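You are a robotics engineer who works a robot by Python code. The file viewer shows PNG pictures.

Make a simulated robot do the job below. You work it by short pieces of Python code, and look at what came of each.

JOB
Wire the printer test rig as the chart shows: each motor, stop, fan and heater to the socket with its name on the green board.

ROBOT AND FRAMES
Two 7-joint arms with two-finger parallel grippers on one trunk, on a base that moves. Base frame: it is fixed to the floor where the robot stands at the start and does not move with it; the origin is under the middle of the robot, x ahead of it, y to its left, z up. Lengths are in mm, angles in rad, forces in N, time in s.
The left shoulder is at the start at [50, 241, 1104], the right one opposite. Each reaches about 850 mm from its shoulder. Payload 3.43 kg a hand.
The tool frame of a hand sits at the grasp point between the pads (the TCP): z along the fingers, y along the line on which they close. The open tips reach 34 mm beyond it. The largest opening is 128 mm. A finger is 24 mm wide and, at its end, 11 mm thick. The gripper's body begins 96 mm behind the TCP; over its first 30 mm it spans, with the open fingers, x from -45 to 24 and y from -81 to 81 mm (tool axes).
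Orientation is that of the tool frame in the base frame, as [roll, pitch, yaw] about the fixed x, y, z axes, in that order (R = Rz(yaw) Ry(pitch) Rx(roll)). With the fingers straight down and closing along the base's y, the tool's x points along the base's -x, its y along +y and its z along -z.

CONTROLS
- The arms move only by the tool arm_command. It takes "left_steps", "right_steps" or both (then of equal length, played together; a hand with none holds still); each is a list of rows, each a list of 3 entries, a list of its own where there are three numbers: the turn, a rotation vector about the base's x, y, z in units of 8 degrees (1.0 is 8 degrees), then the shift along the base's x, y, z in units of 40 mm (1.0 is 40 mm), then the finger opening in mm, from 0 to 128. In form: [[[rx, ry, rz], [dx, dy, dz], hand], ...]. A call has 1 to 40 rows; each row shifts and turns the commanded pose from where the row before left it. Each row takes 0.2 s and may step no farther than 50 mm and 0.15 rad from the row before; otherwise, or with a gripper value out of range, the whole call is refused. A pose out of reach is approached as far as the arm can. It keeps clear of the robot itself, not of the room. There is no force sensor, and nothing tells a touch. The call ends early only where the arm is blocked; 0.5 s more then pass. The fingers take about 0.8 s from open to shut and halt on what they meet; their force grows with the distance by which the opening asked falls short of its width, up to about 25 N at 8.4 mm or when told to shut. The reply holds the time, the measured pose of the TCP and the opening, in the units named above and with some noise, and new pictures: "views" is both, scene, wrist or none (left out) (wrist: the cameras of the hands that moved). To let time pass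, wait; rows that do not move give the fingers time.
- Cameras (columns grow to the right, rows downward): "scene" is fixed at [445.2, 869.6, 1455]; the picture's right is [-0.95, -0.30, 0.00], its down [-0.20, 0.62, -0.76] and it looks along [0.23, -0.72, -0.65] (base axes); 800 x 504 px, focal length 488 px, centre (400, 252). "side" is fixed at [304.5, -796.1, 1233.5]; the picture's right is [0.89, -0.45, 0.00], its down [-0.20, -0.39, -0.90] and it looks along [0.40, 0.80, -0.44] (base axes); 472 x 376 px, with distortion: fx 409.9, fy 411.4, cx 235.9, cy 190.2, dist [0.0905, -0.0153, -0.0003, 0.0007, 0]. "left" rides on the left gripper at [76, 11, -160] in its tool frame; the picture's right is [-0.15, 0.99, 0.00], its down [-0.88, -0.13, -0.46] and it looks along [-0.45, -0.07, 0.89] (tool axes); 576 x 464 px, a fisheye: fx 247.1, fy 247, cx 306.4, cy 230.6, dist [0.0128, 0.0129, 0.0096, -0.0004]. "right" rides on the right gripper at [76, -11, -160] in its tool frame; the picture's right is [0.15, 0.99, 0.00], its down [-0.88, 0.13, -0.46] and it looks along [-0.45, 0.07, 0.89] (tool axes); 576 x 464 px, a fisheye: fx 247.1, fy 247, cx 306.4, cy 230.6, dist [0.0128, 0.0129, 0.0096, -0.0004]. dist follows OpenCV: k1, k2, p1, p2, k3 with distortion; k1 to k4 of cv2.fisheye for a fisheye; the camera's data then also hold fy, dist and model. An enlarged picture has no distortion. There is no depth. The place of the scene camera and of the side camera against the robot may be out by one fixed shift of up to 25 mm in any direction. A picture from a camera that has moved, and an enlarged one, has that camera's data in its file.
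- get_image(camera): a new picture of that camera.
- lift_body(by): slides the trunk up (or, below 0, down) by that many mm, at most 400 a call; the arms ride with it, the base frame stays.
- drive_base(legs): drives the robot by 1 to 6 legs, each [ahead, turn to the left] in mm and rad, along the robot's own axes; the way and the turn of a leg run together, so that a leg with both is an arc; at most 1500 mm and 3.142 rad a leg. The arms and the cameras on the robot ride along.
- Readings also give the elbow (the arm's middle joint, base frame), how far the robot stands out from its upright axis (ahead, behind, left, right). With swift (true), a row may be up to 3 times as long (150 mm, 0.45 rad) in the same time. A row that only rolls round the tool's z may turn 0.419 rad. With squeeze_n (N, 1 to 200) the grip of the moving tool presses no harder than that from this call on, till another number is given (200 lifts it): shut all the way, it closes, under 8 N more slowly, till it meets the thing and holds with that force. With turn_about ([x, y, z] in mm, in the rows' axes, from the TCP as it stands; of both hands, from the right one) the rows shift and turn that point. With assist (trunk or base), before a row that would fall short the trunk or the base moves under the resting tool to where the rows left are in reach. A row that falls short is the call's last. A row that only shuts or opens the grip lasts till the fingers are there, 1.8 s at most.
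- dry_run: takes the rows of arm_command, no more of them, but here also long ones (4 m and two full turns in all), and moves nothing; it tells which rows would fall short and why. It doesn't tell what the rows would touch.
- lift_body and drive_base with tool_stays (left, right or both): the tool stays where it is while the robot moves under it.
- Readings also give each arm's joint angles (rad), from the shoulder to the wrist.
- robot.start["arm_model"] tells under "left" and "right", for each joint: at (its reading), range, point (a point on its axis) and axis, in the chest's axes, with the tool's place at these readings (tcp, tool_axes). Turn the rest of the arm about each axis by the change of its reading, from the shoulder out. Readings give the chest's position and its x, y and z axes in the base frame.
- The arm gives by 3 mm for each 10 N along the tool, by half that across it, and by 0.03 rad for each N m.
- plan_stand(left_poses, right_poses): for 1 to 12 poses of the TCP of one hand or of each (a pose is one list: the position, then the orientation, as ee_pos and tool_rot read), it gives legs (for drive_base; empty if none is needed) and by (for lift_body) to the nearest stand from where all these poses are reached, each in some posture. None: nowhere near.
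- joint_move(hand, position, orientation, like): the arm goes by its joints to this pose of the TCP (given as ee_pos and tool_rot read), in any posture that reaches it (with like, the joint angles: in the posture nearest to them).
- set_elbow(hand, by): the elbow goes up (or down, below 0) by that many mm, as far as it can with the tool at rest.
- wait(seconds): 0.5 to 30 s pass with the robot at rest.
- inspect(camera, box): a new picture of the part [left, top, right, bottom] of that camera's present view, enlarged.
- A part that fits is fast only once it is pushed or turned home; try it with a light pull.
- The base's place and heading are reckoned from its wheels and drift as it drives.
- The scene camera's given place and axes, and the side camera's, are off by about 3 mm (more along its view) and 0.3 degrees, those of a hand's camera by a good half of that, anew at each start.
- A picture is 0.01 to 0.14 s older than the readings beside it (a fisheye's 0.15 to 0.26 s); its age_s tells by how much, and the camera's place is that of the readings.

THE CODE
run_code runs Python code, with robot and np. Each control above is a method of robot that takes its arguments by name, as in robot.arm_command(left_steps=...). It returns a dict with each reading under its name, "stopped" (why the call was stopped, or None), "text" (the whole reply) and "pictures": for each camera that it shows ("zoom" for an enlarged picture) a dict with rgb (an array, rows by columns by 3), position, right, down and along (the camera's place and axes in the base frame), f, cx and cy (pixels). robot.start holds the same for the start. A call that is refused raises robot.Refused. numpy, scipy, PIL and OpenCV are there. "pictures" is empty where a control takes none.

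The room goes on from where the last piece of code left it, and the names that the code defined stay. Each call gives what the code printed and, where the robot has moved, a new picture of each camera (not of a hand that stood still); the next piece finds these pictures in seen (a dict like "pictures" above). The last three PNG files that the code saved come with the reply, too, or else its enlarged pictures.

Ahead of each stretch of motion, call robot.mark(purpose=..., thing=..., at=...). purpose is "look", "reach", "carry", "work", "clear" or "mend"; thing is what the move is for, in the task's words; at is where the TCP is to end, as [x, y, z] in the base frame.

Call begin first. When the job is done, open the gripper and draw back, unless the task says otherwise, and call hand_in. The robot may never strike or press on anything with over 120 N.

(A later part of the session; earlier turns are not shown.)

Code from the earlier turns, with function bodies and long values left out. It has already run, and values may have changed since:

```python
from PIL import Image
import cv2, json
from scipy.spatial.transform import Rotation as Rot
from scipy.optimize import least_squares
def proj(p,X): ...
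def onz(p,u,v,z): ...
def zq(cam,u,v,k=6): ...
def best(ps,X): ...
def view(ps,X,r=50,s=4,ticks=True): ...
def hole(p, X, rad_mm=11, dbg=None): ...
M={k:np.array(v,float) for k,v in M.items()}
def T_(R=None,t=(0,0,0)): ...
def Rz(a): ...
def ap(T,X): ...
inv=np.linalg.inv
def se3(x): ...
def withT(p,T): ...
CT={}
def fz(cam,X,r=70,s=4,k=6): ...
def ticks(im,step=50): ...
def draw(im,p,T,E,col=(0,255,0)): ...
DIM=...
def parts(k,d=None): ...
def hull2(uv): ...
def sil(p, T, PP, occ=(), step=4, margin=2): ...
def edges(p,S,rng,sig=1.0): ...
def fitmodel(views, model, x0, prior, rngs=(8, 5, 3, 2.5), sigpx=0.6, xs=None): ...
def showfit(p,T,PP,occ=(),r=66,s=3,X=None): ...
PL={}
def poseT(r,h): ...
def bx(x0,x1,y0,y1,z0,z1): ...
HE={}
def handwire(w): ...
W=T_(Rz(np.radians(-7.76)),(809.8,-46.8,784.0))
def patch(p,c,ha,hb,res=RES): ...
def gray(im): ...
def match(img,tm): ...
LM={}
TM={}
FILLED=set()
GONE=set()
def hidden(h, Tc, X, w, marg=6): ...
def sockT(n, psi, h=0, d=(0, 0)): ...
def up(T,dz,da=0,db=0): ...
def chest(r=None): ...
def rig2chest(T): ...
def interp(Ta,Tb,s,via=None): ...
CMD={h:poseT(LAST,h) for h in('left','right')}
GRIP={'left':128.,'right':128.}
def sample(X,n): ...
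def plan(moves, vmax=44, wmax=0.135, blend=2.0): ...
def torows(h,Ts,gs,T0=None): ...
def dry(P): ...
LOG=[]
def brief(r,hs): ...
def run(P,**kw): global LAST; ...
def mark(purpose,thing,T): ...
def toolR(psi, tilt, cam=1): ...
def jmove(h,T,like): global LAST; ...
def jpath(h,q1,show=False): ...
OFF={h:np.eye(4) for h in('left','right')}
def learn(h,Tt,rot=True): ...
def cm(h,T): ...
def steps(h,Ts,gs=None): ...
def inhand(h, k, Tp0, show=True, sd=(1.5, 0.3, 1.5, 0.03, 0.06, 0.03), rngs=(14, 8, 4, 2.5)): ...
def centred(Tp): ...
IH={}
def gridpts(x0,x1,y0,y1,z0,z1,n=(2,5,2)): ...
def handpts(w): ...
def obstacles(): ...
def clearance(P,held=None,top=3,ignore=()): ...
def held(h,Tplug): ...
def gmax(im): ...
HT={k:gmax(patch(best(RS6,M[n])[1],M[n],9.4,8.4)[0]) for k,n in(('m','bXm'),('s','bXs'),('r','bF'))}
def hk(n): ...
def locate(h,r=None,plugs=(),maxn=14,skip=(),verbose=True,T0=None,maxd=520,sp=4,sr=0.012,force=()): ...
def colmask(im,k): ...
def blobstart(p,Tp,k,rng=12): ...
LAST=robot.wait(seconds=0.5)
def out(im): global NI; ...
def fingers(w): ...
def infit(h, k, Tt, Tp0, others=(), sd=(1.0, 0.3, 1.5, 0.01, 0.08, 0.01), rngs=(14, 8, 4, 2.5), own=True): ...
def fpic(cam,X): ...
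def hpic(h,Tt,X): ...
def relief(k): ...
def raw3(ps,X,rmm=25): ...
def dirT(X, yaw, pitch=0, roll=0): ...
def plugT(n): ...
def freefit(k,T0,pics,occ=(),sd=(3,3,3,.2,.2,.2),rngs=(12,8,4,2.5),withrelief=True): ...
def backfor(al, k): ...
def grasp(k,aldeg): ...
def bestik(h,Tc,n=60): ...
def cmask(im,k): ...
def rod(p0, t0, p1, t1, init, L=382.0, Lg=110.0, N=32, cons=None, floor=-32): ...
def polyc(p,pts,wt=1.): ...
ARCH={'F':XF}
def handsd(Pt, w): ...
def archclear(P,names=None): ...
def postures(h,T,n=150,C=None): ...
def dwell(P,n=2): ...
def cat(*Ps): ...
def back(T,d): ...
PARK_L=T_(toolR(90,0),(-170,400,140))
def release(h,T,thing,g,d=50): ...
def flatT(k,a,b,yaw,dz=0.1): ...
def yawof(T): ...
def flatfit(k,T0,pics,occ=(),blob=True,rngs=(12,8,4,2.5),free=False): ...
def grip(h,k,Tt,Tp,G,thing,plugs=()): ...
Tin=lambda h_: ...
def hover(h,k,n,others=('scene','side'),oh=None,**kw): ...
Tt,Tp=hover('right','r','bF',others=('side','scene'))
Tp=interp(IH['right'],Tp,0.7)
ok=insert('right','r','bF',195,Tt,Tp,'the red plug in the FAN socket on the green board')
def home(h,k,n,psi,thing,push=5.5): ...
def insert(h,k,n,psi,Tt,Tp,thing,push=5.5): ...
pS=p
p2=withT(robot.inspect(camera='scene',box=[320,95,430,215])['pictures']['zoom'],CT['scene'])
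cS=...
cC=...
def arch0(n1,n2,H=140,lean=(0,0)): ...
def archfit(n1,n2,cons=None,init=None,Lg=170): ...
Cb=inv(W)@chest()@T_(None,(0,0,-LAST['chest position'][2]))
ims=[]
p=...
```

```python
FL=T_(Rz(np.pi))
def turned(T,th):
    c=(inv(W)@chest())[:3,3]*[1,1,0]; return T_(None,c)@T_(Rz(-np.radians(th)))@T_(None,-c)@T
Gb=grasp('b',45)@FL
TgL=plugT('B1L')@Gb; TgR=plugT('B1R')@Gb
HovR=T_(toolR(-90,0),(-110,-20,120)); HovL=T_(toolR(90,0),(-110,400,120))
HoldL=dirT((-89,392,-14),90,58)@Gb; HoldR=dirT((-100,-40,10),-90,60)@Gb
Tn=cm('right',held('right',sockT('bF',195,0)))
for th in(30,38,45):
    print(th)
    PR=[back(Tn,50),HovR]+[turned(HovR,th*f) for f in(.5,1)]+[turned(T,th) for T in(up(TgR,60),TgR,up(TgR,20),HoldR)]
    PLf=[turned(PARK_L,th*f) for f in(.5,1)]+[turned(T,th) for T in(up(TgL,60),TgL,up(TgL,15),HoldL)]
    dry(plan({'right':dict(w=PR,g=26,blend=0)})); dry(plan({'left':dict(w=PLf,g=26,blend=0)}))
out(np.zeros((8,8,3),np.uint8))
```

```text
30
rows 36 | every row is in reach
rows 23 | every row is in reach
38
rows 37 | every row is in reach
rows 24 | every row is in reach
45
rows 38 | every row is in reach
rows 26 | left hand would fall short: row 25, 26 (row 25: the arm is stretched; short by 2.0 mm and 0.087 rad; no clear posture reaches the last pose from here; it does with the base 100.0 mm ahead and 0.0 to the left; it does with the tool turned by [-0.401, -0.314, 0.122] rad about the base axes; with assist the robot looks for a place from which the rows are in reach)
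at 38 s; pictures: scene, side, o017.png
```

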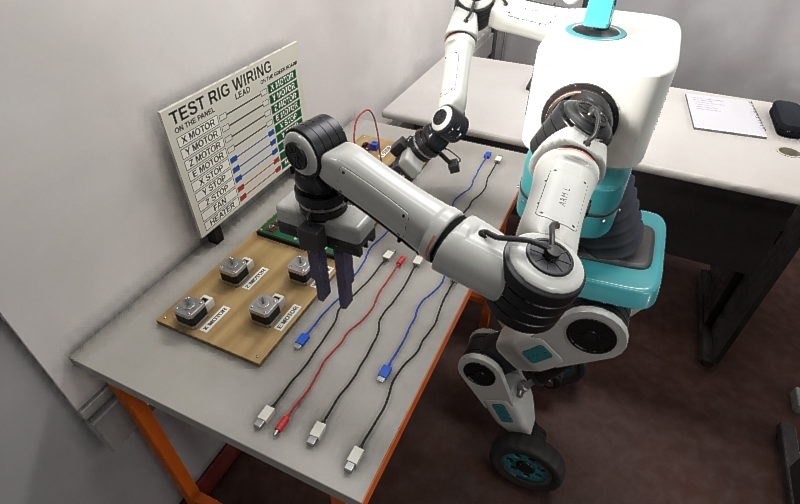

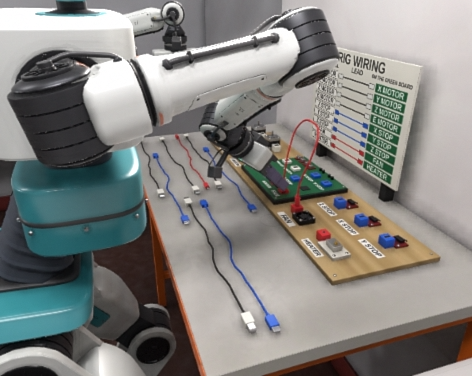

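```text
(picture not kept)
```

```python
Tn=held('right',sockT('bF',195,0))
def release(h,T,thing,g,d=50,then=(),g2=None):
    mark('clear',thing,then[-1] if len(then) else back(T,d)); A=steps(h,[T,T],[GRIP[h],g]); c0,g0=CMD[h],GRIP[h]; CMD[h]=A[h][0][-1]; GRIP[h]=g
    B=plan({h:dict(w=[cm(h,back(T,d))]+list(then),g=[g]+[g2 or g]*len(then),vmax=40)}); CMD[h],GRIP[h]=c0,g0
    P=cat(A,B); archclear(P); t=dry(P); assert 'every row' in t; return run(P)
release('right',Tn,'red plug seated in the FAN socket on the green board',27,then=[HovR])
def turn(deg,stay='both',ahead=0):
    global LAST
    r=robot.drive_base(legs=[[ahead,float(np.radians(deg))]],**({'tool_stays':stay} if stay else {})); LAST=r; LOG.append(r); brief(r,CMD); print(r['robot x, y, heading'],'heading in rig %.1f'%np.degrees(r['robot x, y, heading'][2]-np.arctan2(W[1,0],W[0,0])),ap(inv(W),r['chest position'])); return r
mark('reach','both plugs of the rear blue lead, by turning to it',TgR)
r=turn(33)
```

```text
near arches {('r', 'F', 'fing'): (7, 0)}
rows 20 | every row is in reach
right t 43.1 rig [-109.8  -21.3  121.1] err [-0.  -1.3  1.1] 0.18deg w 26.7 q [ 1.66 -0.01 -1.54  1.55 -1.48  1.6  -0.01] elbow [-131. -319.  348.] chest z 1102.2
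left t 50.3 rig [-168.3  398.2  139.9] err [ 1.4 -2.  -0.1] 0.29deg w 28.5 q [ 1.86  0.89 -1.82  1.54 -1.39  1.55 -1.4 ] elbow [-471.  430.  380.] chest z 1105.9
right t 50.3 rig [-108.2  -21.4  120.4] err [ 1.6 -1.6  0.4] 0.20deg w 26.7 q [ 1.68  0.56 -1.57  2.01 -1.47  1.58  0.33] elbow [ -28. -314.  354.] chest z 1105.9
STOPPED: stopped in leg 1: the robot was blocked (the scanner: something stands in the base's way); the commanded pose is now the measured one 
 t: 50.3
left_ee_pos: [696.8, 370.5, 923.9]
left_tool_rot: [-3.14, -0.003, -1.71]
left_gripper_width: 28.5
left_joint angles: [1.861, 0.892, -1.824, 1.539, -1.388, 1.55, -1.403]
left_elbow: [401.5, 442.6, 1163.7]
right_ee_pos: [699.7, -53.4, 904.4]
right_tool_rot: [-3.14, -0.003, 1.436]
right_gripper_width: 26.7
right_joint angles: [1.676, 0.562, -1.573, 2.012, -1.468, 1.578, 0.332]
right_elbow: [739.7, -354.2, 1137.5]
trunk travel left (down, up): [-278.0, 123.0]
robot x, y, heading: [310.4, -82.7, 0.318]
stands out: [576.0, 280.0, 538.0, 445.0]
chest position: [311.2, -83.1, 1105.9]
chest axes: [[0.9502, 0.3115, 0.0], [-0.3115, 0.9502, 0.0], [0.0, 0.0, 1.0]]
stopped in leg 1: the robot was blocked (the scanner: something stands in the base's way); the commanded pose is now the measured one
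[310.4, -82.7, 0.318] heading in rig 26.0 [-489.13 -103.29  321.9 ]
at 50 s; pictures: scene, right, side
```

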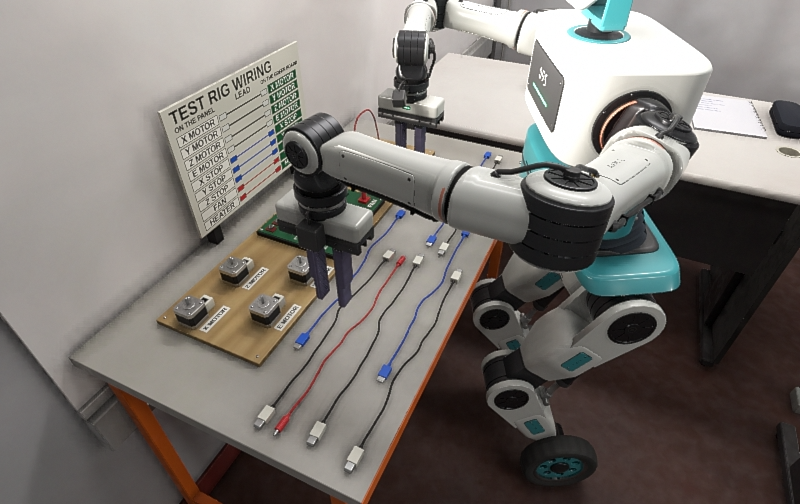

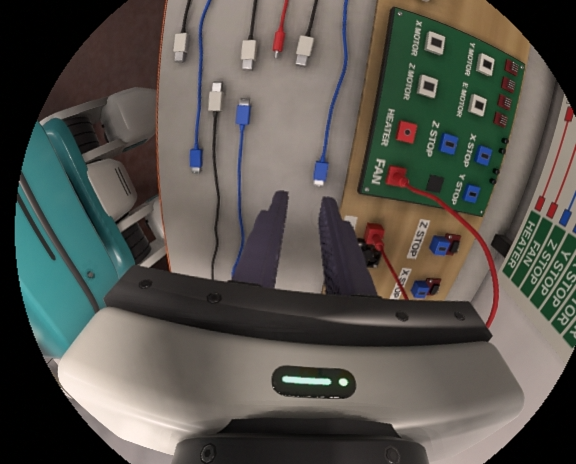

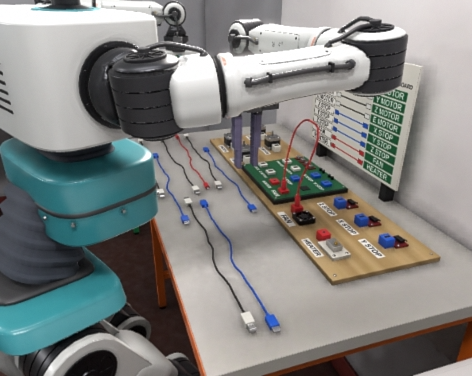

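```python
for h in CMD: CMD[h]=poseT(LAST,h)
dry(plan({'right':dict(w=[up(TgR,60),TgR,up(TgR,20),HoldR],g=26,blend=0)})); dry(plan({'left':dict(w=[up(TgL,60),TgL,up(TgL,15),HoldL],g=26,blend=0)}))
TT={h:locate(h) for h in CMD}
ims=[]
for n in('pF','bF'):
    pics=[fpic('side',M[n]+[0,0,12]),hpic('right',TT['right'],M[n]+[0,0,12])]
    T=freefit('r',sockT(n,180),pics,occ=[M[n]+gridpts(-11,11,-11,11,-8,-7,(2,2,2))][:0],sd=(.2,.2,2,.01,.01,.001),rngs=(6,3)); ims+=freefit.ims
out(np.hstack(ims))
```

```text
rows 16 | every row is in reach
rows 16 | every row is in reach
left located by pEm(1) pYm(2) bXm(2) pZm(2) pXm(0) Lm380(1) Lm260(0) LbXm(0) Lm320(1) Lm440(0) 
  sd [0.22 0.17 0.31]  tool-vs-reading [ 2.76  0.83 -0.53] [ 0.07 -0.1  -0.11]
right located by bH(0) bZm(1) bXm(0) bZs(1) bEm(0) bXs(0) bYm(0) bYs(0) LbH(1) LbF(1) pZs(0) LbZm(0) LbZs(0) LbXm(1) 
  sd [0.11 0.11 0.19]  tool-vs-reading [-0.52 -0.73 -0.75] [ 0.01 -0.03 -0.25]
plug at [ -5.18 -85.11  -1.48] yaw 3.9 pitch 90.0 roll 176.1
plug at [-0.    0.09  0.69] yaw 176.7 pitch 89.6 roll 3.3
at 50 s; pictures: scene, side, o018.png
```

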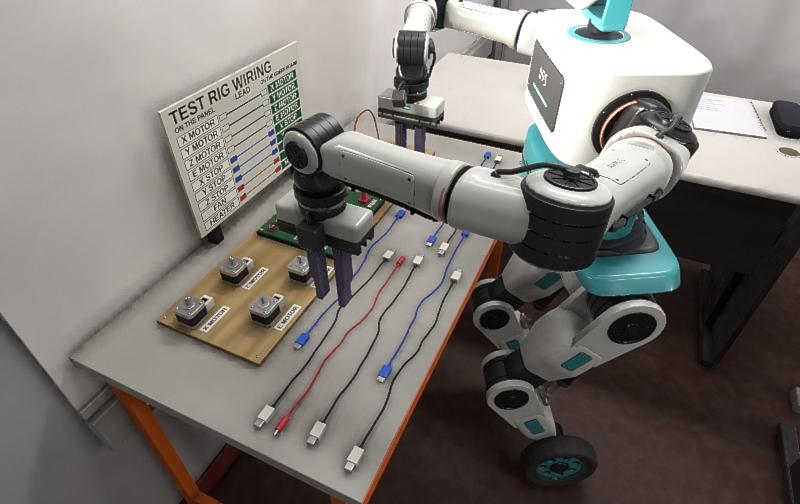

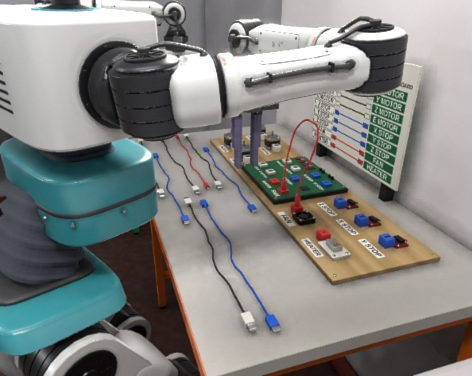

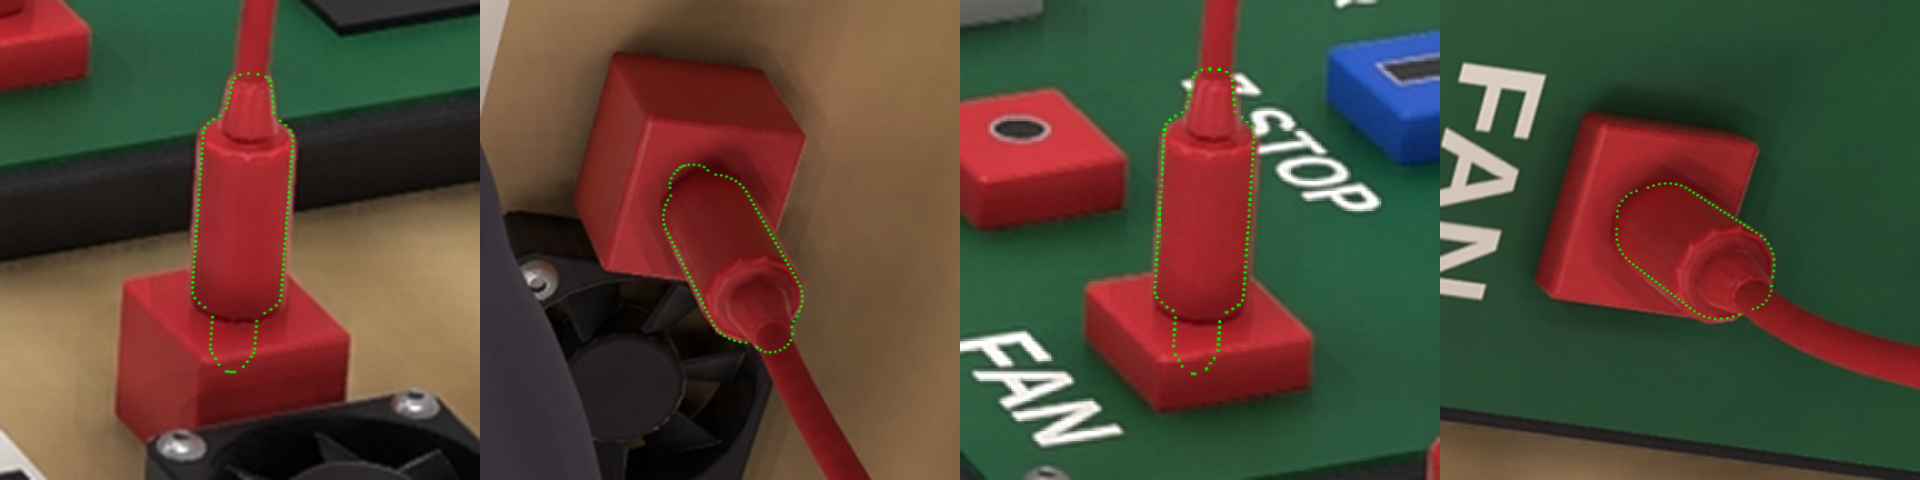

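```python
def reframe(TT):
    # move W (about z and in x, y) so that the readings agree with the located tools
    global W
    def res(x):
        Wn=W@T_(Rz(x[2]),(x[0],x[1],0)); r=[]
        for h,T in TT.items():
            A=inv(Wn)@poseT(LAST,h); r+=list((A[:2,3]-T[:2,3])/1.0)+[Rot.from_matrix(A[:3,:3]@T[:3,:3].T).as_rotvec()[2]/0.003]
        return r
    x=least_squares(res,np.zeros(3),x_scale=[1,1,.002]).x; W=W@T_(Rz(x[2]),(x[0],x[1],0)); print('frame change',x[:2],np.degrees(x[2]))
    for h,T in TT.items(): learn(h,T)
reframe(TT)
for h in OFF: OFF[h]=T_(None,OFF[h][:3,3]*0.5)
P=dwell(plan({'left':dict(w=[cm('left',up(TgL,70,0,5)),cm('left',up(TgL,20))],g=27)})); t=dry(P); clearance(P); archclear(P); assert 'every row' in t
mark('reach','left plug of the rear blue lead',TgL); run(P)
def look_plug(h,n,others=('scene',),**kw):
    k=PL[n][0]; Tt=locate(h,**kw); X=ap(plugT(n),(0,0,-8)); occ=[ap(Tt,o) for o in fingers(LAST[h+'_gripper_width'])]
    pics=[hpic(h,Tt,X)]+[fpic(c,X) for c in others]; old=plugT(n)
    T=flatfit(k,old,pics,occ); print('moved by',T[:3,3]-old[:3,3]); out(np.hstack(flatfit.ims)); return Tt,T
Tt,Tp=look_plug('left','B1L')
```

```text
frame change [-0.26  0.58] 0.26279206262515287
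left offset [-0.68 -0.64  0.53] [-0.07  0.1  -0.15]
right offset [0.68 0.64 0.75] [-0.01  0.03 -0.02]
rows 12 | every row is in reach
clearance {'l body': (39.7, 'shaft pYm', 9), 'l cam': (61.1, 'motor pYm', 11), 'l wrist': (96.6, 'shaft pYm', 11), 'l fing': (12.8, 'panel', 9)}
  between hands 110
near arches {}
left t 52.7 rig [-89.9 383.2  17.3] err [-0.5  1.5 -1.9] 0.42deg w 27.0 q [ 1.63  0.33 -2.13  1.42 -2.04  1.57 -0.8 ] elbow [-318.  340.  331.] chest z 1105.9
left located by Lm260(0) pEm(0) Lm440(0) 
  sd [0.12 0.09 0.19]  tool-vs-reading [1.91 0.26 0.81] [ 0.09 -0.07 -0.03]
plug at [-89.16 419.14 -29.92] yaw 90.0 pitch 0.1 roll 0.0
moved by [-0.11  2.79  0.14]
at 53 s; pictures: scene, left, side, o019.png
```

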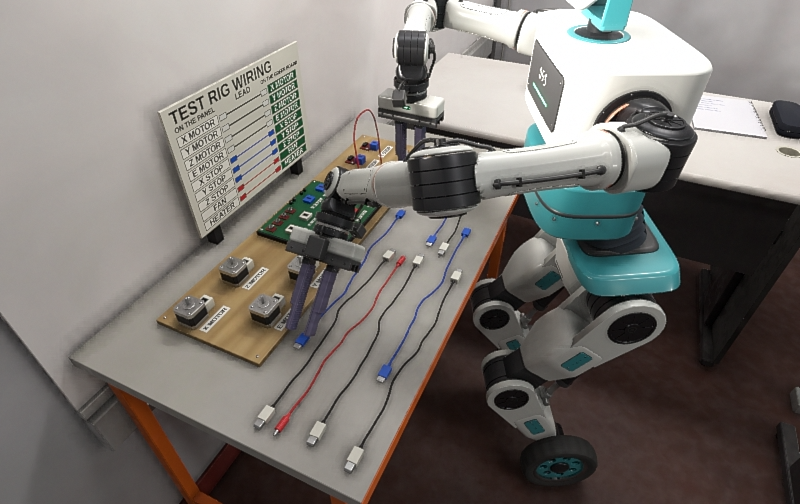

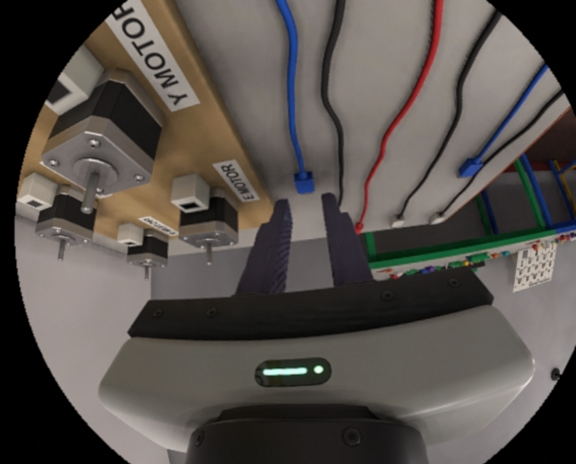

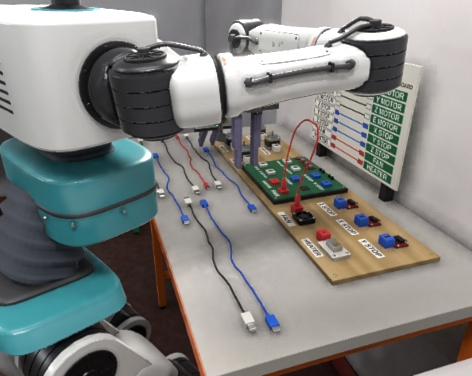

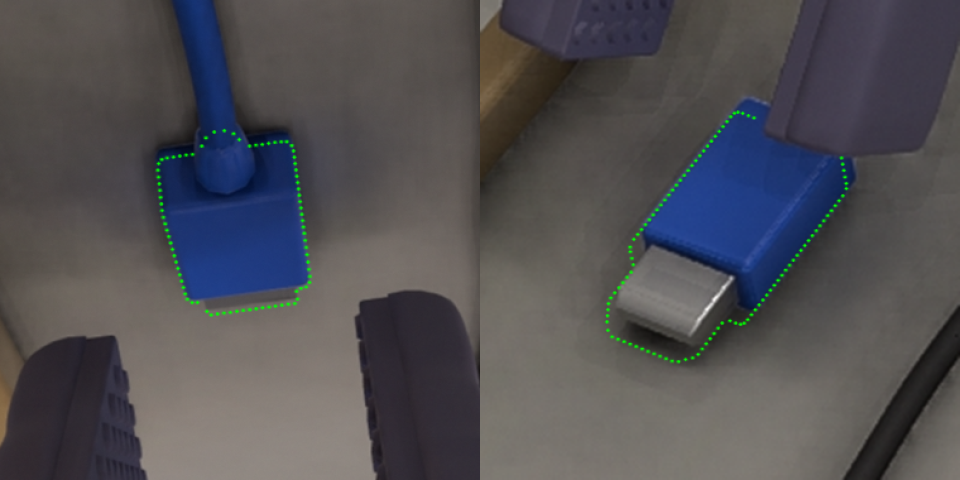

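```python
def look_plug(h,n,others=('scene',),blob=False,Tt=None,**kw):
    k=PL[n][0]; Tt=locate(h,**kw) if Tt is None else Tt; X=ap(plugT(n),(0,0,-8)); occ=[ap(Tt,o) for o in fingers(LAST[h+'_gripper_width'])]
    pics=[hpic(h,Tt,X)]+[fpic(c,X) for c in others]; old=plugT(n)
    T=flatfit(k,old,pics,occ,blob=blob,rngs=(8,4,2.5)); print('moved by',T[:3,3]-old[:3,3]); out(np.hstack(flatfit.ims)); return Tt,T
Tt,Tp=look_plug('left','B1L',Tt=Tt)
assert np.linalg.norm(Tp[:3,3]-plugT('B1L')[:3,3])<1
Tt=grip('left','b',Tt,Tp,Gb,'left plug of the rear blue lead'); GONE.add('B1L')
```

```text
plug at [-89.15 414.71 -30.07] yaw 90.0 pitch 0.6 roll 0.0
moved by [-0.1  -1.65 -0.01]
Traceback (most recent call last):
  File "code68", line 7, in <module>
    assert np.linalg.norm(Tp[:3,3]-plugT('B1L')[:3,3])<1
           ^^^^^^^^^^^^^^^^^^^^^^^^^^^^^^^^^^^^^^^^^^^^^
AssertionError
at 53 s; pictures: o020.png
```

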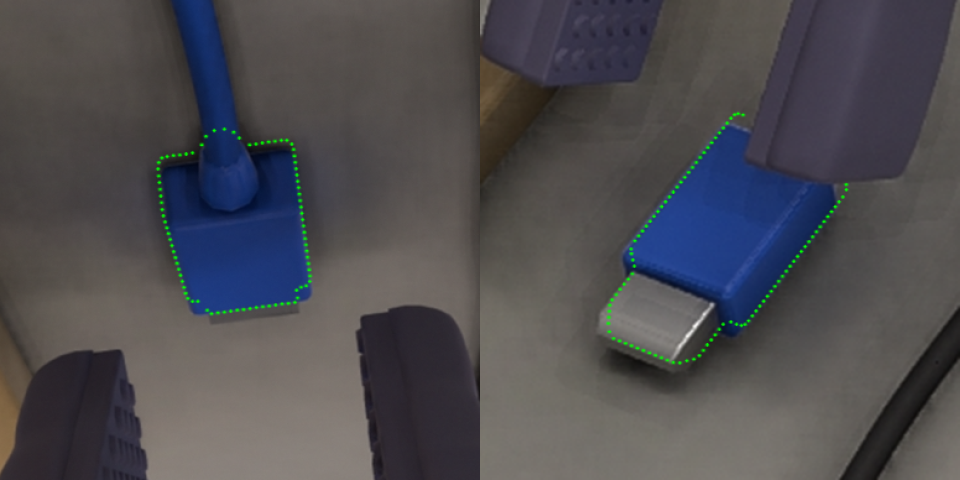

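```python
T0=plugT('B1L'); PP=parts('b')+[relief('b')]; X=ap(T0,(0,0,-8)); occ=[ap(Tt,o) for o in fingers(27)]; ims=[]
for p in(hpic('left',Tt,X),fpic('scene',X)):
    S=sil(p,T0,PP,occ); E,w=edges(p,S,8); q=view([p],X,110,4); im=q['rgb'].copy(); o=np.array([p['cx']-q['cx']/4,p['cy']-q['cy']/4])
    for s_,e,ww in zip(S,E,w):
        cv2.circle(im,tuple(((s_[6:8]-o)*4).astype(int)),1,(0,255,0),-1); cv2.circle(im,tuple(((e-o)*4).astype(int)),2,(255,int(255*(1-ww)),0),-1)
    ims.append(im)
out(np.hstack(ims))
T=flatfit('b',T0,[p],occ,blob=False,rngs=(8,)); s=fitmodel.last[1]; print(s.status,s.nfev,s.cost,s.x)
```

```text
plug at [-89.11 416.28 -29.87] yaw 90.1 pitch -0.1 roll 0.0
2 8 7.527731143701712 [ 0.   -0.12 -0.08 -0.    0.   -0.  ]
at 53 s; pictures: o021.png
```

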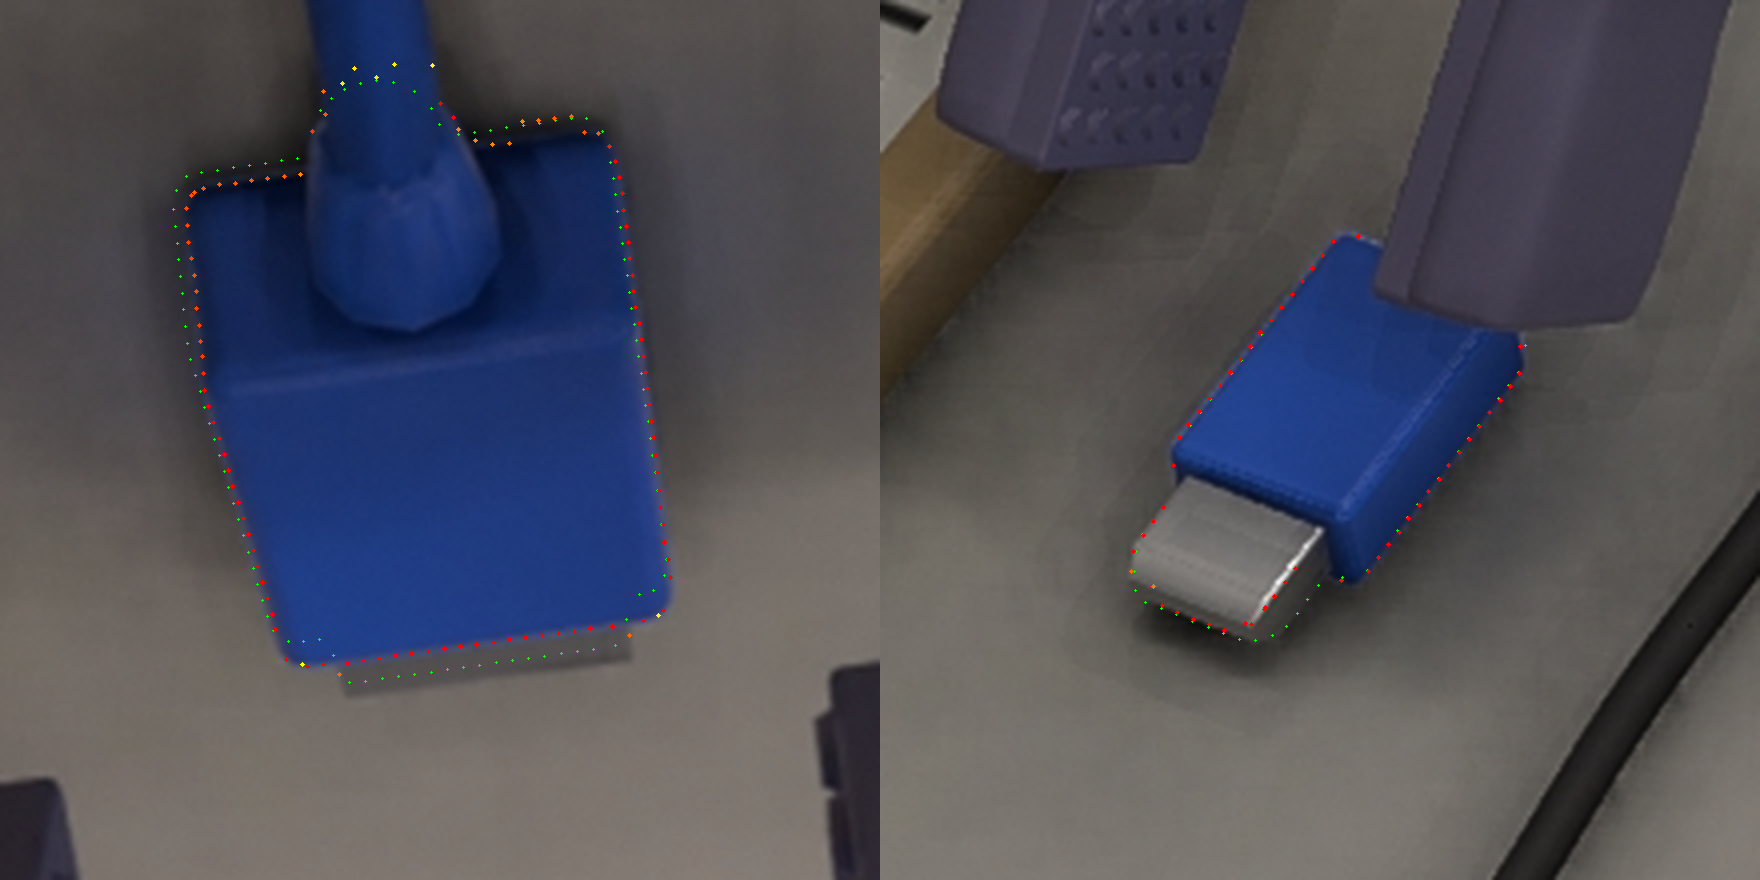

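```python
def fitmodel(views,model,x0,prior,rngs=(8,5,3,2.5),sigpx=0.6,xs=None):
    x=np.array(x0,float)
    for rng in rngs:
        T,PP=model(x); D=[]
        for p,occ in views:
            S=sil(p,T,PP[:1] if rng>=4 else PP,occ)
            if rng<4 and len(PP)>1:
                # keep the body's outline where the nose lies behind it
                if (np.array(p['position'])-T[:3,3])@T[:3,2]<0:
                    S0=sil(p,T,PP[:1],list(occ)+[ap(T,P) for P in PP[2:]]); S=np.vstack([S0]+([S[S[:,0]>0]] if len(S) else [])) if len(S0) else S
            if len(S): D.append((p,S,*edges(p,S,rng)))
        def res(x):
            T,PP=model(x); r=[]; off=np.cumsum([0]+[len(P) for P in PP]); A=ap(T,np.vstack(PP))
            for p,S,E,w in D:
                uv=proj(p,A); o=off[S[:,0].astype(int)]; q=uv[o+S[:,1].astype(int)]*(1-S[:,3:4])+uv[o+S[:,2].astype(int)]*S[:,3:4]
                e=((q-E)*S[:,4:6]).sum(1)/(sigpx*max(1,rng/4)); r.append(np.sign(e)*np.sqrt(np.log1p(e*e))*w*0.6)
            return np.r_[np.concatenate(r),prior(x)]
        s=least_squares(res,x,x_scale=xs if xs is not None else 1.0); x=s.x
    fitmodel.last=(D,s); return x
def look_plug(h,n,others=('scene',),blob=False,Tt=None,**kw):
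    k=PL[n][0]; Tt=locate(h,**kw) if Tt is None else Tt; X=ap(plugT(n),(0,0,-8)); occ=[ap(Tt,o) for o in fingers(LAST[h+'_gripper_width'])]
    pics=[hpic(h,Tt,X)]+[fpic(c,X) for c in others]; old=plugT(n)
    T=flatfit(k,old,pics,occ,blob=blob,rngs=(10,6,3,2.5)); print('moved by',T[:3,3]-old[:3,3]); out(np.hstack(flatfit.ims)); return Tt,T
Tt,Tp=look_plug('left','B1L',Tt=Tt)
assert np.linalg.norm(Tp[:3,3]-plugT('B1L')[:3,3])<1
def grip(h,k,Tt,Tp,G,thing,plugs=()):
    learn(h,Tt); Tg=Tp@G; w=GRIP[h]; d=Tt[2,3]-Tg[2,3]; mark('reach',thing,Tg)
    run(steps(h,[up(Tg,d*.45),up(Tg,d*.12),Tg,Tg,Tg],[w,w,w,w,0]))
    Tt=locate(h,plugs=plugs); print('tool - wanted',Tt[:3,3]-Tg[:3,3])
    IH[h]=infit(h,k,Tt,centred(inv(Tt)@Tp),sd=(0.3,0.5,0.6,0.01,0.015,0.01),rngs=(8,5,3,2.5)); print('vs nominal',(G@IH[h])[:3,3]); out(infit.ims[0]); return Tt
Tt=grip('left','b',Tt,Tp,Gb,'left plug of the rear blue lead'); GONE.add('B1L')
```

```text
plug at [-89.15 418.46 -29.94] yaw 90.0 pitch 0.2 roll 0.1
moved by [-0.11  2.11  0.13]
Traceback (most recent call last):
  File "code70", line 26, in <module>
    assert np.linalg.norm(Tp[:3,3]-plugT('B1L')[:3,3])<1
           ^^^^^^^^^^^^^^^^^^^^^^^^^^^^^^^^^^^^^^^^^^^^^
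AssertionError
at 53 s; pictures: o022.png
```

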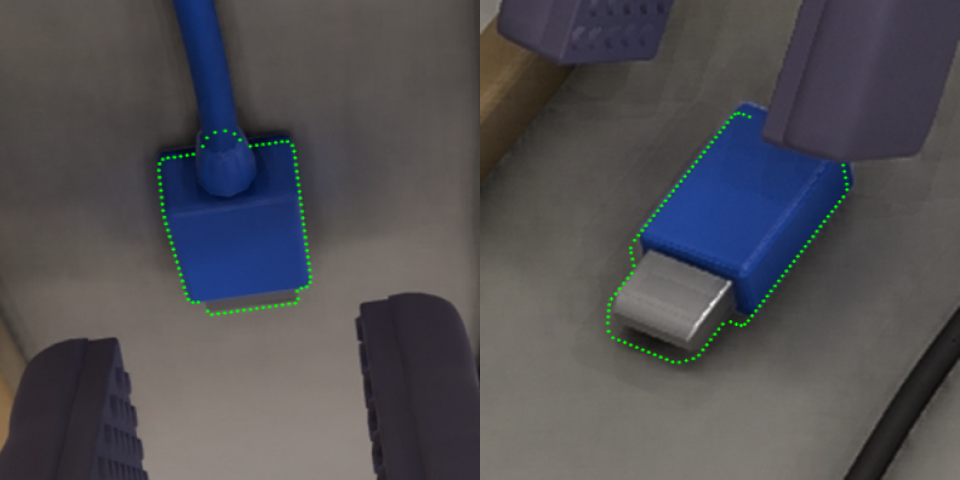

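```python
def blobstart(p,Tp,k,rng=10):
    P=ap(Tp,parts(k)[0]); uv=proj(p,P); X=P.mean(0); sc=p['f']/((X-p['position'])@p['along']); m=int(3*sc); R_=int(rng*sc*.8)
    lo=np.floor(uv.min(0)).astype(int)-m; hi=np.ceil(uv.max(0)).astype(int)+m
    tm=np.zeros((hi[1]-lo[1],hi[0]-lo[0]),np.float32); cv2.fillConvexPoly(tm,((uv[hull2(uv)[0]]-lo-.5)*16).astype(np.int32),1.,cv2.LINE_8,4)
    im=np.array(Image.fromarray(p['rgb']).crop((lo[0]-R_,lo[1]-R_,hi[0]+R_,hi[1]+R_))); mk=colmask(im,k).astype(np.float32)
    r=cv2.matchTemplate(mk,tm,cv2.TM_CCOEFF_NORMED); i,j=np.unravel_index(r.argmax(),r.shape); u=proj(p,X)[0]+[j-R_,i-R_]
    return list((onz(p,*u,X[2])-X)[:2])
Tt=locate('left',plugs=['B1L','B2L','R1L'])
out(np.hstack([cv2.resize(showfit(p,T,PP,occ,r=110,s=2),(440,440)) for p,T,PP,occ in locate.pl]+[draw(q['rgb'].copy(),q,Tt,handwire(27)) for q in[fz('scene',ap(Tt,(0,0,25)),110,2)]]))
print(Tt[:3,3]-up(TgL,20)[:3,3])
```

```text
Traceback (most recent call last):
  File "code71", line 9, in <module>
    Tt=locate('left',plugs=['B1L','B2L','R1L'])
  File "code44", line 36, in locate
    x=fitmodel([(p,occ)],lambda x:(T_(None,(x[0],x[1],0))@Tp,PP),x0,lambda x:x/20,rngs=(8,4,2.5))
  File "code70", line 19, in fitmodel
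    s=least_squares(res,x,x_scale=xs if xs is not None else 1.0); x=s.x
  File "code70", line 18, in res
    return np.r_[np.concatenate(r),prior(x)]
                 ~~~~~~~~~~~~~~^^^
ValueError: need at least one array to concatenate
at 53 s; pictures: 419_zoom.png, 420_zoom.png, 421_zoom.png
```

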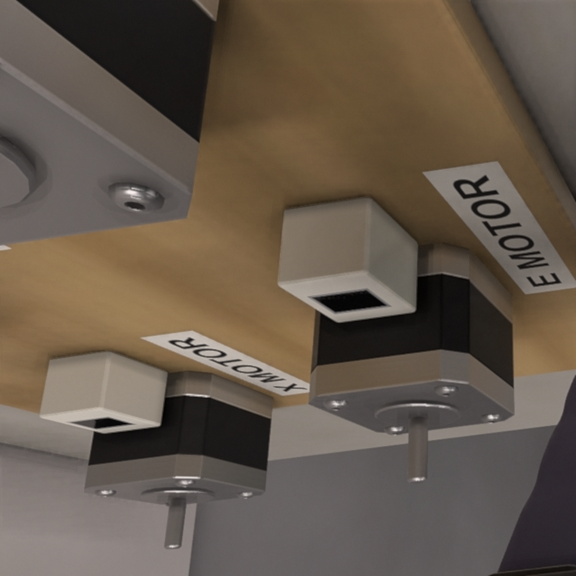

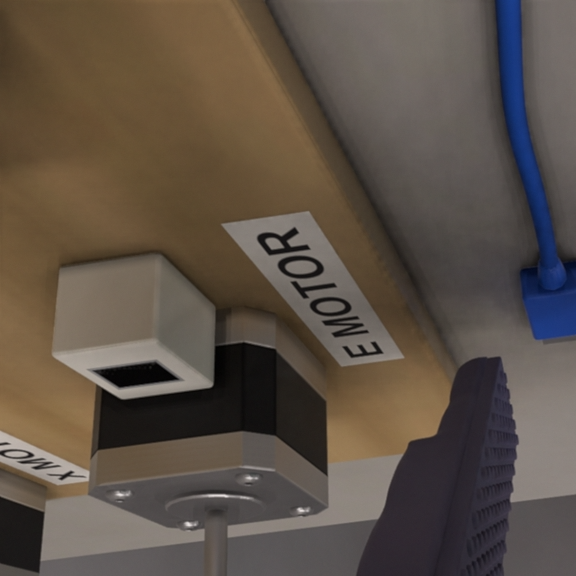

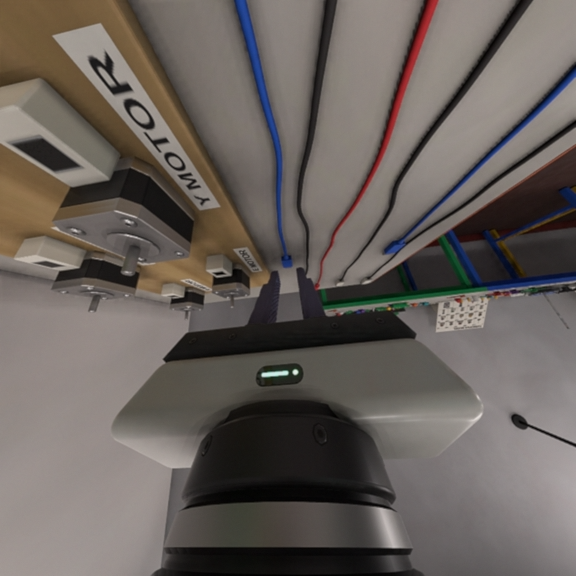

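```python
def zat(h,base,X,k=6):
    u,v=proj(base,X)[0]
    for kk in(k,k*1.6,k*2.5):
        p=zq(h,u,v,kk)
        if h in('scene','side') or p['f']>380: break
    return p
def hpic(h,Tt,X,k=6): return withT(zat(h,withT(robot.start['pictures'][h],Tt@HE[h]),X,k),Tt@HE[h])
def locate(h,r=None,plugs=(),maxn=14,skip=(),verbose=True,T0=None,maxd=520,sp=3,sr=0.008):
    r=r or LAST; w=r[h+'_gripper_width']; Tt0=inv(W)@poseT(r,h) if T0 is None else T0; Tread=inv(W)@poseT(r,h); Tc=Tt0@HE[h]; base0=robot.start['pictures'][h]; cache=[]; own={}
    def pic(n,X,Tc,need):
        if n in own: return withT(own[n],Tc)
        good=[withT(c,Tc) for c in cache if c['f']>700]
        if good:
            m,p,_,_=best(good,X)
            if m>need*p['f']/((X-Tc[:3,3])@Tc[:3,2]): own[n]=p; return p
        p=zat(h,withT(base0,Tc),X,4); cache.append(p); own[n]=p; return withT(p,Tc)
    def vis(X,m): return not hidden(h,Tc,X,w,m) and (X-Tc[:3,3])@Tc[:3,2]>0.55*np.linalg.norm(X-Tc[:3,3])
    for rnd in range(3):
        c=[(np.linalg.norm(M[n]-Tc[:3,3])*0.8,n,M[n]) for n in M if n not in FILLED]+[(np.linalg.norm(np.array(LM[n][0])-Tc[:3,3]),n,np.array(LM[n][0],float)) for n in LM]
        c=[x for x in sorted(c,key=lambda x:x[0]) if x[0]<maxd and x[1] not in skip and vis(x[2],3 if x[1] in M else 6) and (Tc[2,3]-x[2][2])/np.linalg.norm(x[2]-Tc[:3,3])>0.2][:maxn]
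        obs=[]; sr_=(12,6,4)[rnd]
        for d,n,X in c:
            if n in M:
                p=pic(n,X,Tc,22)
                if rnd==0:
                    im,ok=patch(p,X,9.4+sr_,8.4+sr_); da,db,sc=match(gmax(im),HT[hk(n)])
                    if sc>0.65: obs.append((n,p,X,proj(p,X+[da,db,0])[0]))
                    continue
                g=hole(p,X)
                if g is None: continue
                ctr,pts=g; P=np.array([onz(p,*a,X[2]) for a in pts[np.random.default_rng(0).choice(len(pts),min(400,len(pts)),replace=False)]]); sz=P[:,:2].std(0)*12**.5
                if np.abs(sz-{'m':(13,9),'s':(13,5.2),'r':(5.4,5.4)}[hk(n)]).max()<0.9: obs.append((n,p,X,ctr))
            else:
                p=pic(n,X,Tc,32); _,ha,hb=LM[n]; im,ok=patch(p,X,ha+sr_,hb+sr_)
                if ok<(0.8 if rnd==0 else 0.97): continue
                da,db,sc=match(gray(im),TM[n])
                if sc>(0.65 if rnd==0 else 0.85): obs.append((n,p,X,proj(p,X+[da,db,0])[0]))
        pl=[]
        for n in plugs:
            Tp=plugT(n); X=ap(Tp,(0,0,-10))
            if not vis(X,0): continue
            p=pic(n,X,Tc,28); PP=parts(PL[n][0])+[relief(0)]; occ=[ap(Tc@inv(HE[h]),o) for o in fingers(w)]
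            try: x=fitmodel([(p,occ)],lambda x:(T_(None,(x[0],x[1],0))@Tp,PP),blobstart(p,Tp,PL[n][0]) if rnd==0 else [0,0],lambda x:x/20,rngs=(6,4,2.5))
            except ValueError: continue
            obs.append((n,p,X,proj(p,X+[x[0],x[1],0])[0])); pl.append((p,T_(None,(x[0],x[1],0))@Tp,PP,occ))
        def raw(x):
            T=Tt0@se3(x)@HE[h]; return np.concatenate([(proj(withT(p,T),X)[0]-ctr)/p['f']/(2.5e-4 if n in M else 5e-4 if n in LM else 1e-3)*((X-T[:3,3])@T[:3,2]/np.linalg.norm(X-T[:3,3])) for n,p,X,ctr in obs]+[np.zeros(0)])
        x=np.zeros(6) if rnd==0 else s.x
        for k in((60,15,5) if rnd==0 else (8,2)):
            s=least_squares(lambda x:np.r_[(lambda e:np.sign(e)*k*np.sqrt(np.log1p(e*e/k/k)))(raw(x)),x[:3]/sp,x[3:]/sr],x,x_scale=[1,1,1,.003,.003,.003]); x=s.x
        Tt=Tt0@se3(x); Tc=Tt@HE[h]
    Cv=inv(s.jac.T@s.jac); sd=np.sqrt(np.diag(Tt[:3,:3]@Cv[:3,:3]@Tt[:3,:3].T)); e=np.linalg.norm(raw(x).reshape(-1,2),axis=1)
    if verbose: print(h,'located by',' '.join('%s(%.0f)'%(o[0],v) for o,v in zip(obs,e)),'\n  sd',sd,' tool-vs-reading',Tt[:3,3]-Tread[:3,3],np.degrees(Rot.from_matrix(Tt[:3,:3]@Tread[:3,:3].T).as_rotvec()))
    locate.pl=pl; locate.cache=cache; locate.n=len(obs); locate.sd=sd
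    return Tt
Tt=locate('left'); print(Tt[:3,3]-up(TgL,20)[:3,3])
Tt=locate('left',plugs=['B1L','B2L','R1L'])
out(np.hstack([cv2.resize(showfit(p,T,PP,occ,r=110,s=2),(440,440)) for p,T,PP,occ in locate.pl]+[draw(q['rgb'].copy(),q,Tt,handwire(27)) for q in[fz('scene',ap(Tt,(0,0,25)),110,2)]]))
print(Tt[:3,3]-up(TgL,20)[:3,3])
```

```text
left located by pEm(0) Lm380(0) Lm440(0) 
  sd [0.22 0.39 0.26]  tool-vs-reading [ 1.68 -0.06  0.78] [-0.04 -0.16  0.01]
[ 0.61  0.99 -0.86]
left located by pEm(0) Lm380(1) Lm440(0) B1L(4) B2L(1) R1L(2) 
  sd [0.12 0.17 0.11]  tool-vs-reading [1.81 0.22 0.56] [-0.05 -0.22 -0.  ]
[ 0.74  1.26 -1.08]
at 53 s; pictures: o023.png
```

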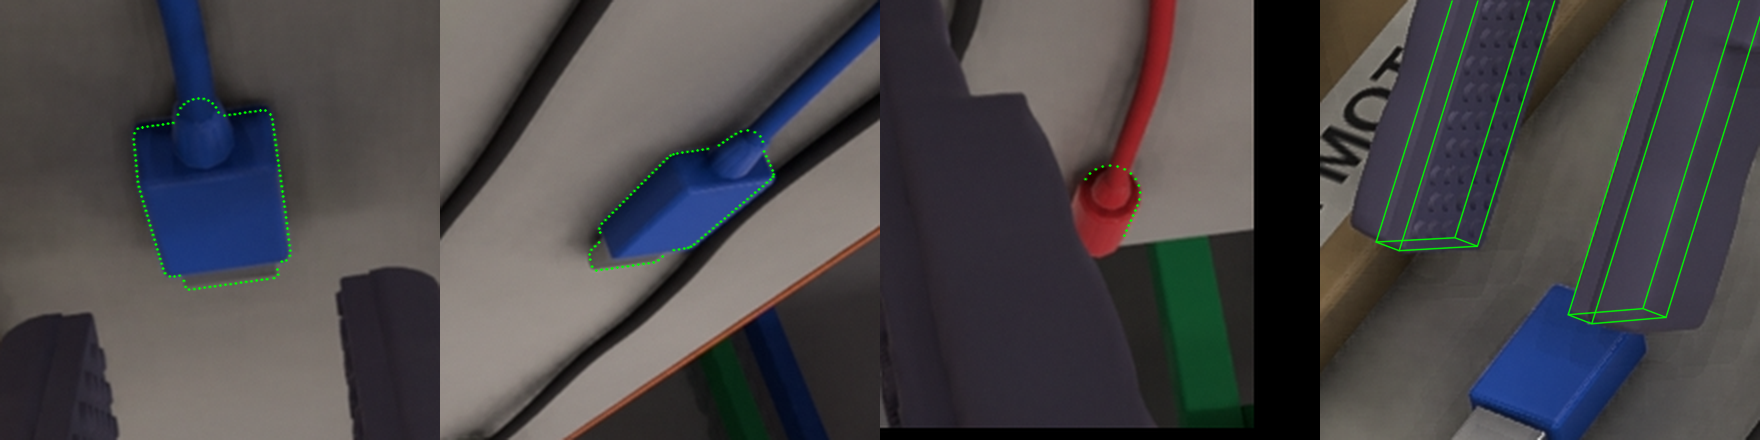

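```python
def grip(h,k,Tt,Tp,G,thing,plugs=()):
    learn(h,Tt); Tg=Tp@G; w=GRIP[h]; d=Tt[2,3]-Tg[2,3]; mark('reach',thing,Tg)
    run(steps(h,[up(Tg,d*.45),up(Tg,d*.12),Tg,Tg,Tg],[w,w,w,w,0]))
    Tt=locate(h,plugs=plugs,T0=Tg,sp=1.5,sr=0.004); print('tool - wanted',Tt[:3,3]-Tg[:3,3])
    IH[h]=infit(h,k,Tt,centred(inv(Tt)@Tp),sd=(0.4,0.5,0.6,0.01,0.015,0.01),rngs=(8,5,3,2.5)); print('vs nominal',(G@IH[h])[:3,3]); out(infit.ims[0]); return Tt
Tt=grip('left','b',Tt,up(plugT('B1L'),0.3),Gb,'left plug of the rear blue lead',plugs=['B2L']); GONE.add('B1L'); TT['left']=Tt
```

```text
left offset [-1.08 -1.58  1.34] [-0.23  0.15 -0.3 ]
left t 54.3 rig [-91.  381.8  -0.3] err [-1.   1.3 -0.9] 0.18deg w 15.0 q [ 1.6   0.33 -2.14  1.41 -2.06  1.54 -0.79] elbow [-314.  341.  323.] chest z 1105.9
left located by pEm(0) Lm380(1) Lm440(1) B2L(1) 
  sd [0.12 0.17 0.11]  tool-vs-reading [ 1.4   0.45 -0.37] [-0.1  -0.26  0.1 ]
tool - wanted [-0.79  0.04  0.09]
in hand: change [ 0.34 -0.09  0.31] [ 0.23  0.4  -0.03] sd [0.23 0.11 0.48 0.39 0.39 0.45]
vs nominal [ 0.61 -0.15  0.49]
at 54 s; pictures: scene, left, side, o024.png
```

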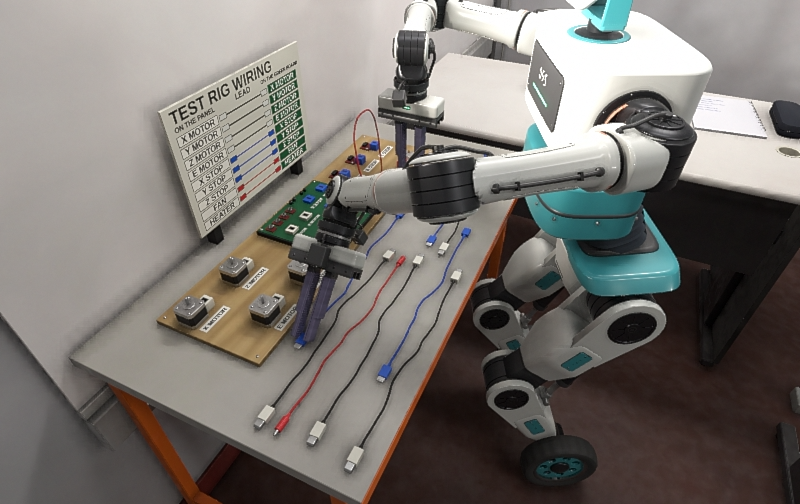

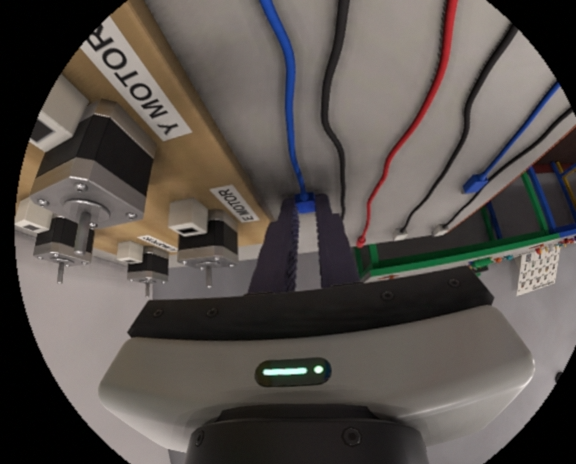

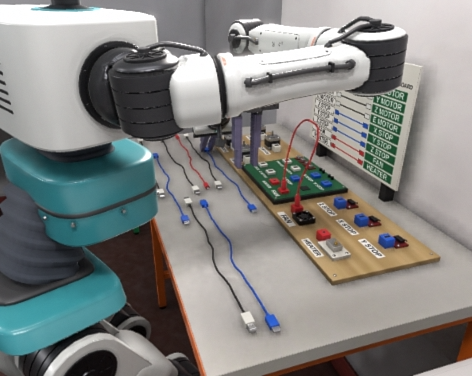

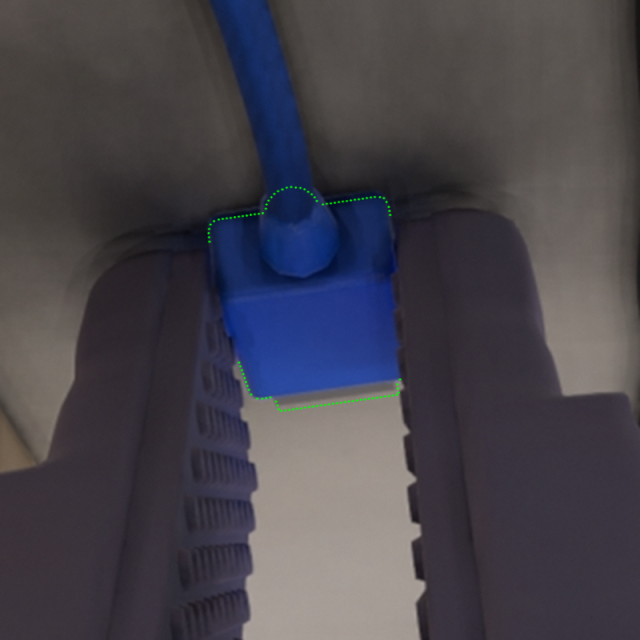

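```python
def rodfree(pA,tA,pB,tB,bs):
    # neutral b of end A: least force along the lead
    res=[]
    for db in bs:
        a=pA+[0,db,0]; X=rod(a,tA,pB,tB,np.array([a,a+np.array(tA)*50,(a+pB)/2+[0,0,15],pB]),Lg=160); e=np.diff(X,axis=0); l=np.linalg.norm(e,axis=1); t=e/l[:,None]
        res.append((db,round(float((l.sum()-382)*1000),1),X[:,2].max().round(),X[np.argmin(np.abs(X[:,1]-(pB[1]+185))),2].round()))
    print(res)
Tp=dirT((-89,416,-17),90,52); rodfree(ap(Tp,(0,0,-30.5)),-Tp[:3,2],ap(plugT('B1R'),(0,0,-30.5)),(0,1,0),[-10,-15,-20,-25,-30,-40])
HoldL=held('left',dirT((-89,392,-17),90,52))
P=dwell(plan({'left':dict(w=[cm('left',up(TT['left'],12,0,-2)),cm('left',HoldL)],g=0),
              'right':dict(w=[cm('right',up(TgR,75,-4,0)),cm('right',up(TgR,20))],g=27,delay=3)}))
t=dry(P); clearance(P,{'left':'b'}); archclear(P)
```

```text
[(-10, 6258.9, np.float64(16.0), np.float64(-7.0)), (-15, 3093.9, np.float64(19.0), np.float64(-3.0)), (-20, 1207.3, np.float64(25.0), np.float64(2.0)), (-25, 341.6, np.float64(32.0), np.float64(9.0)), (-30, -48.3, np.float64(39.0), np.float64(16.0)), (-40, -353.6, np.float64(51.0), np.float64(36.0))]
rows 15 | every row is in reach
clearance {'l body': (29.2, 'shaft pYm', 0), 'l cam': (51.9, 'board', 0), 'l wrist': (86.9, 'shaft pYm', 0), 'l fing': (5.3, 'table', 0), 'l plug': (4.9, 'table', 0), 'r body': (73.7, 'bZm', 14), 'r cam': (63.1, 'board', 14), 'r wrist': (126.0, 'board', 14), 'r fing': (13.3, 'panel', 14)}
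  between hands 86
near arches {}
at 54 s; pictures: scene, side
```

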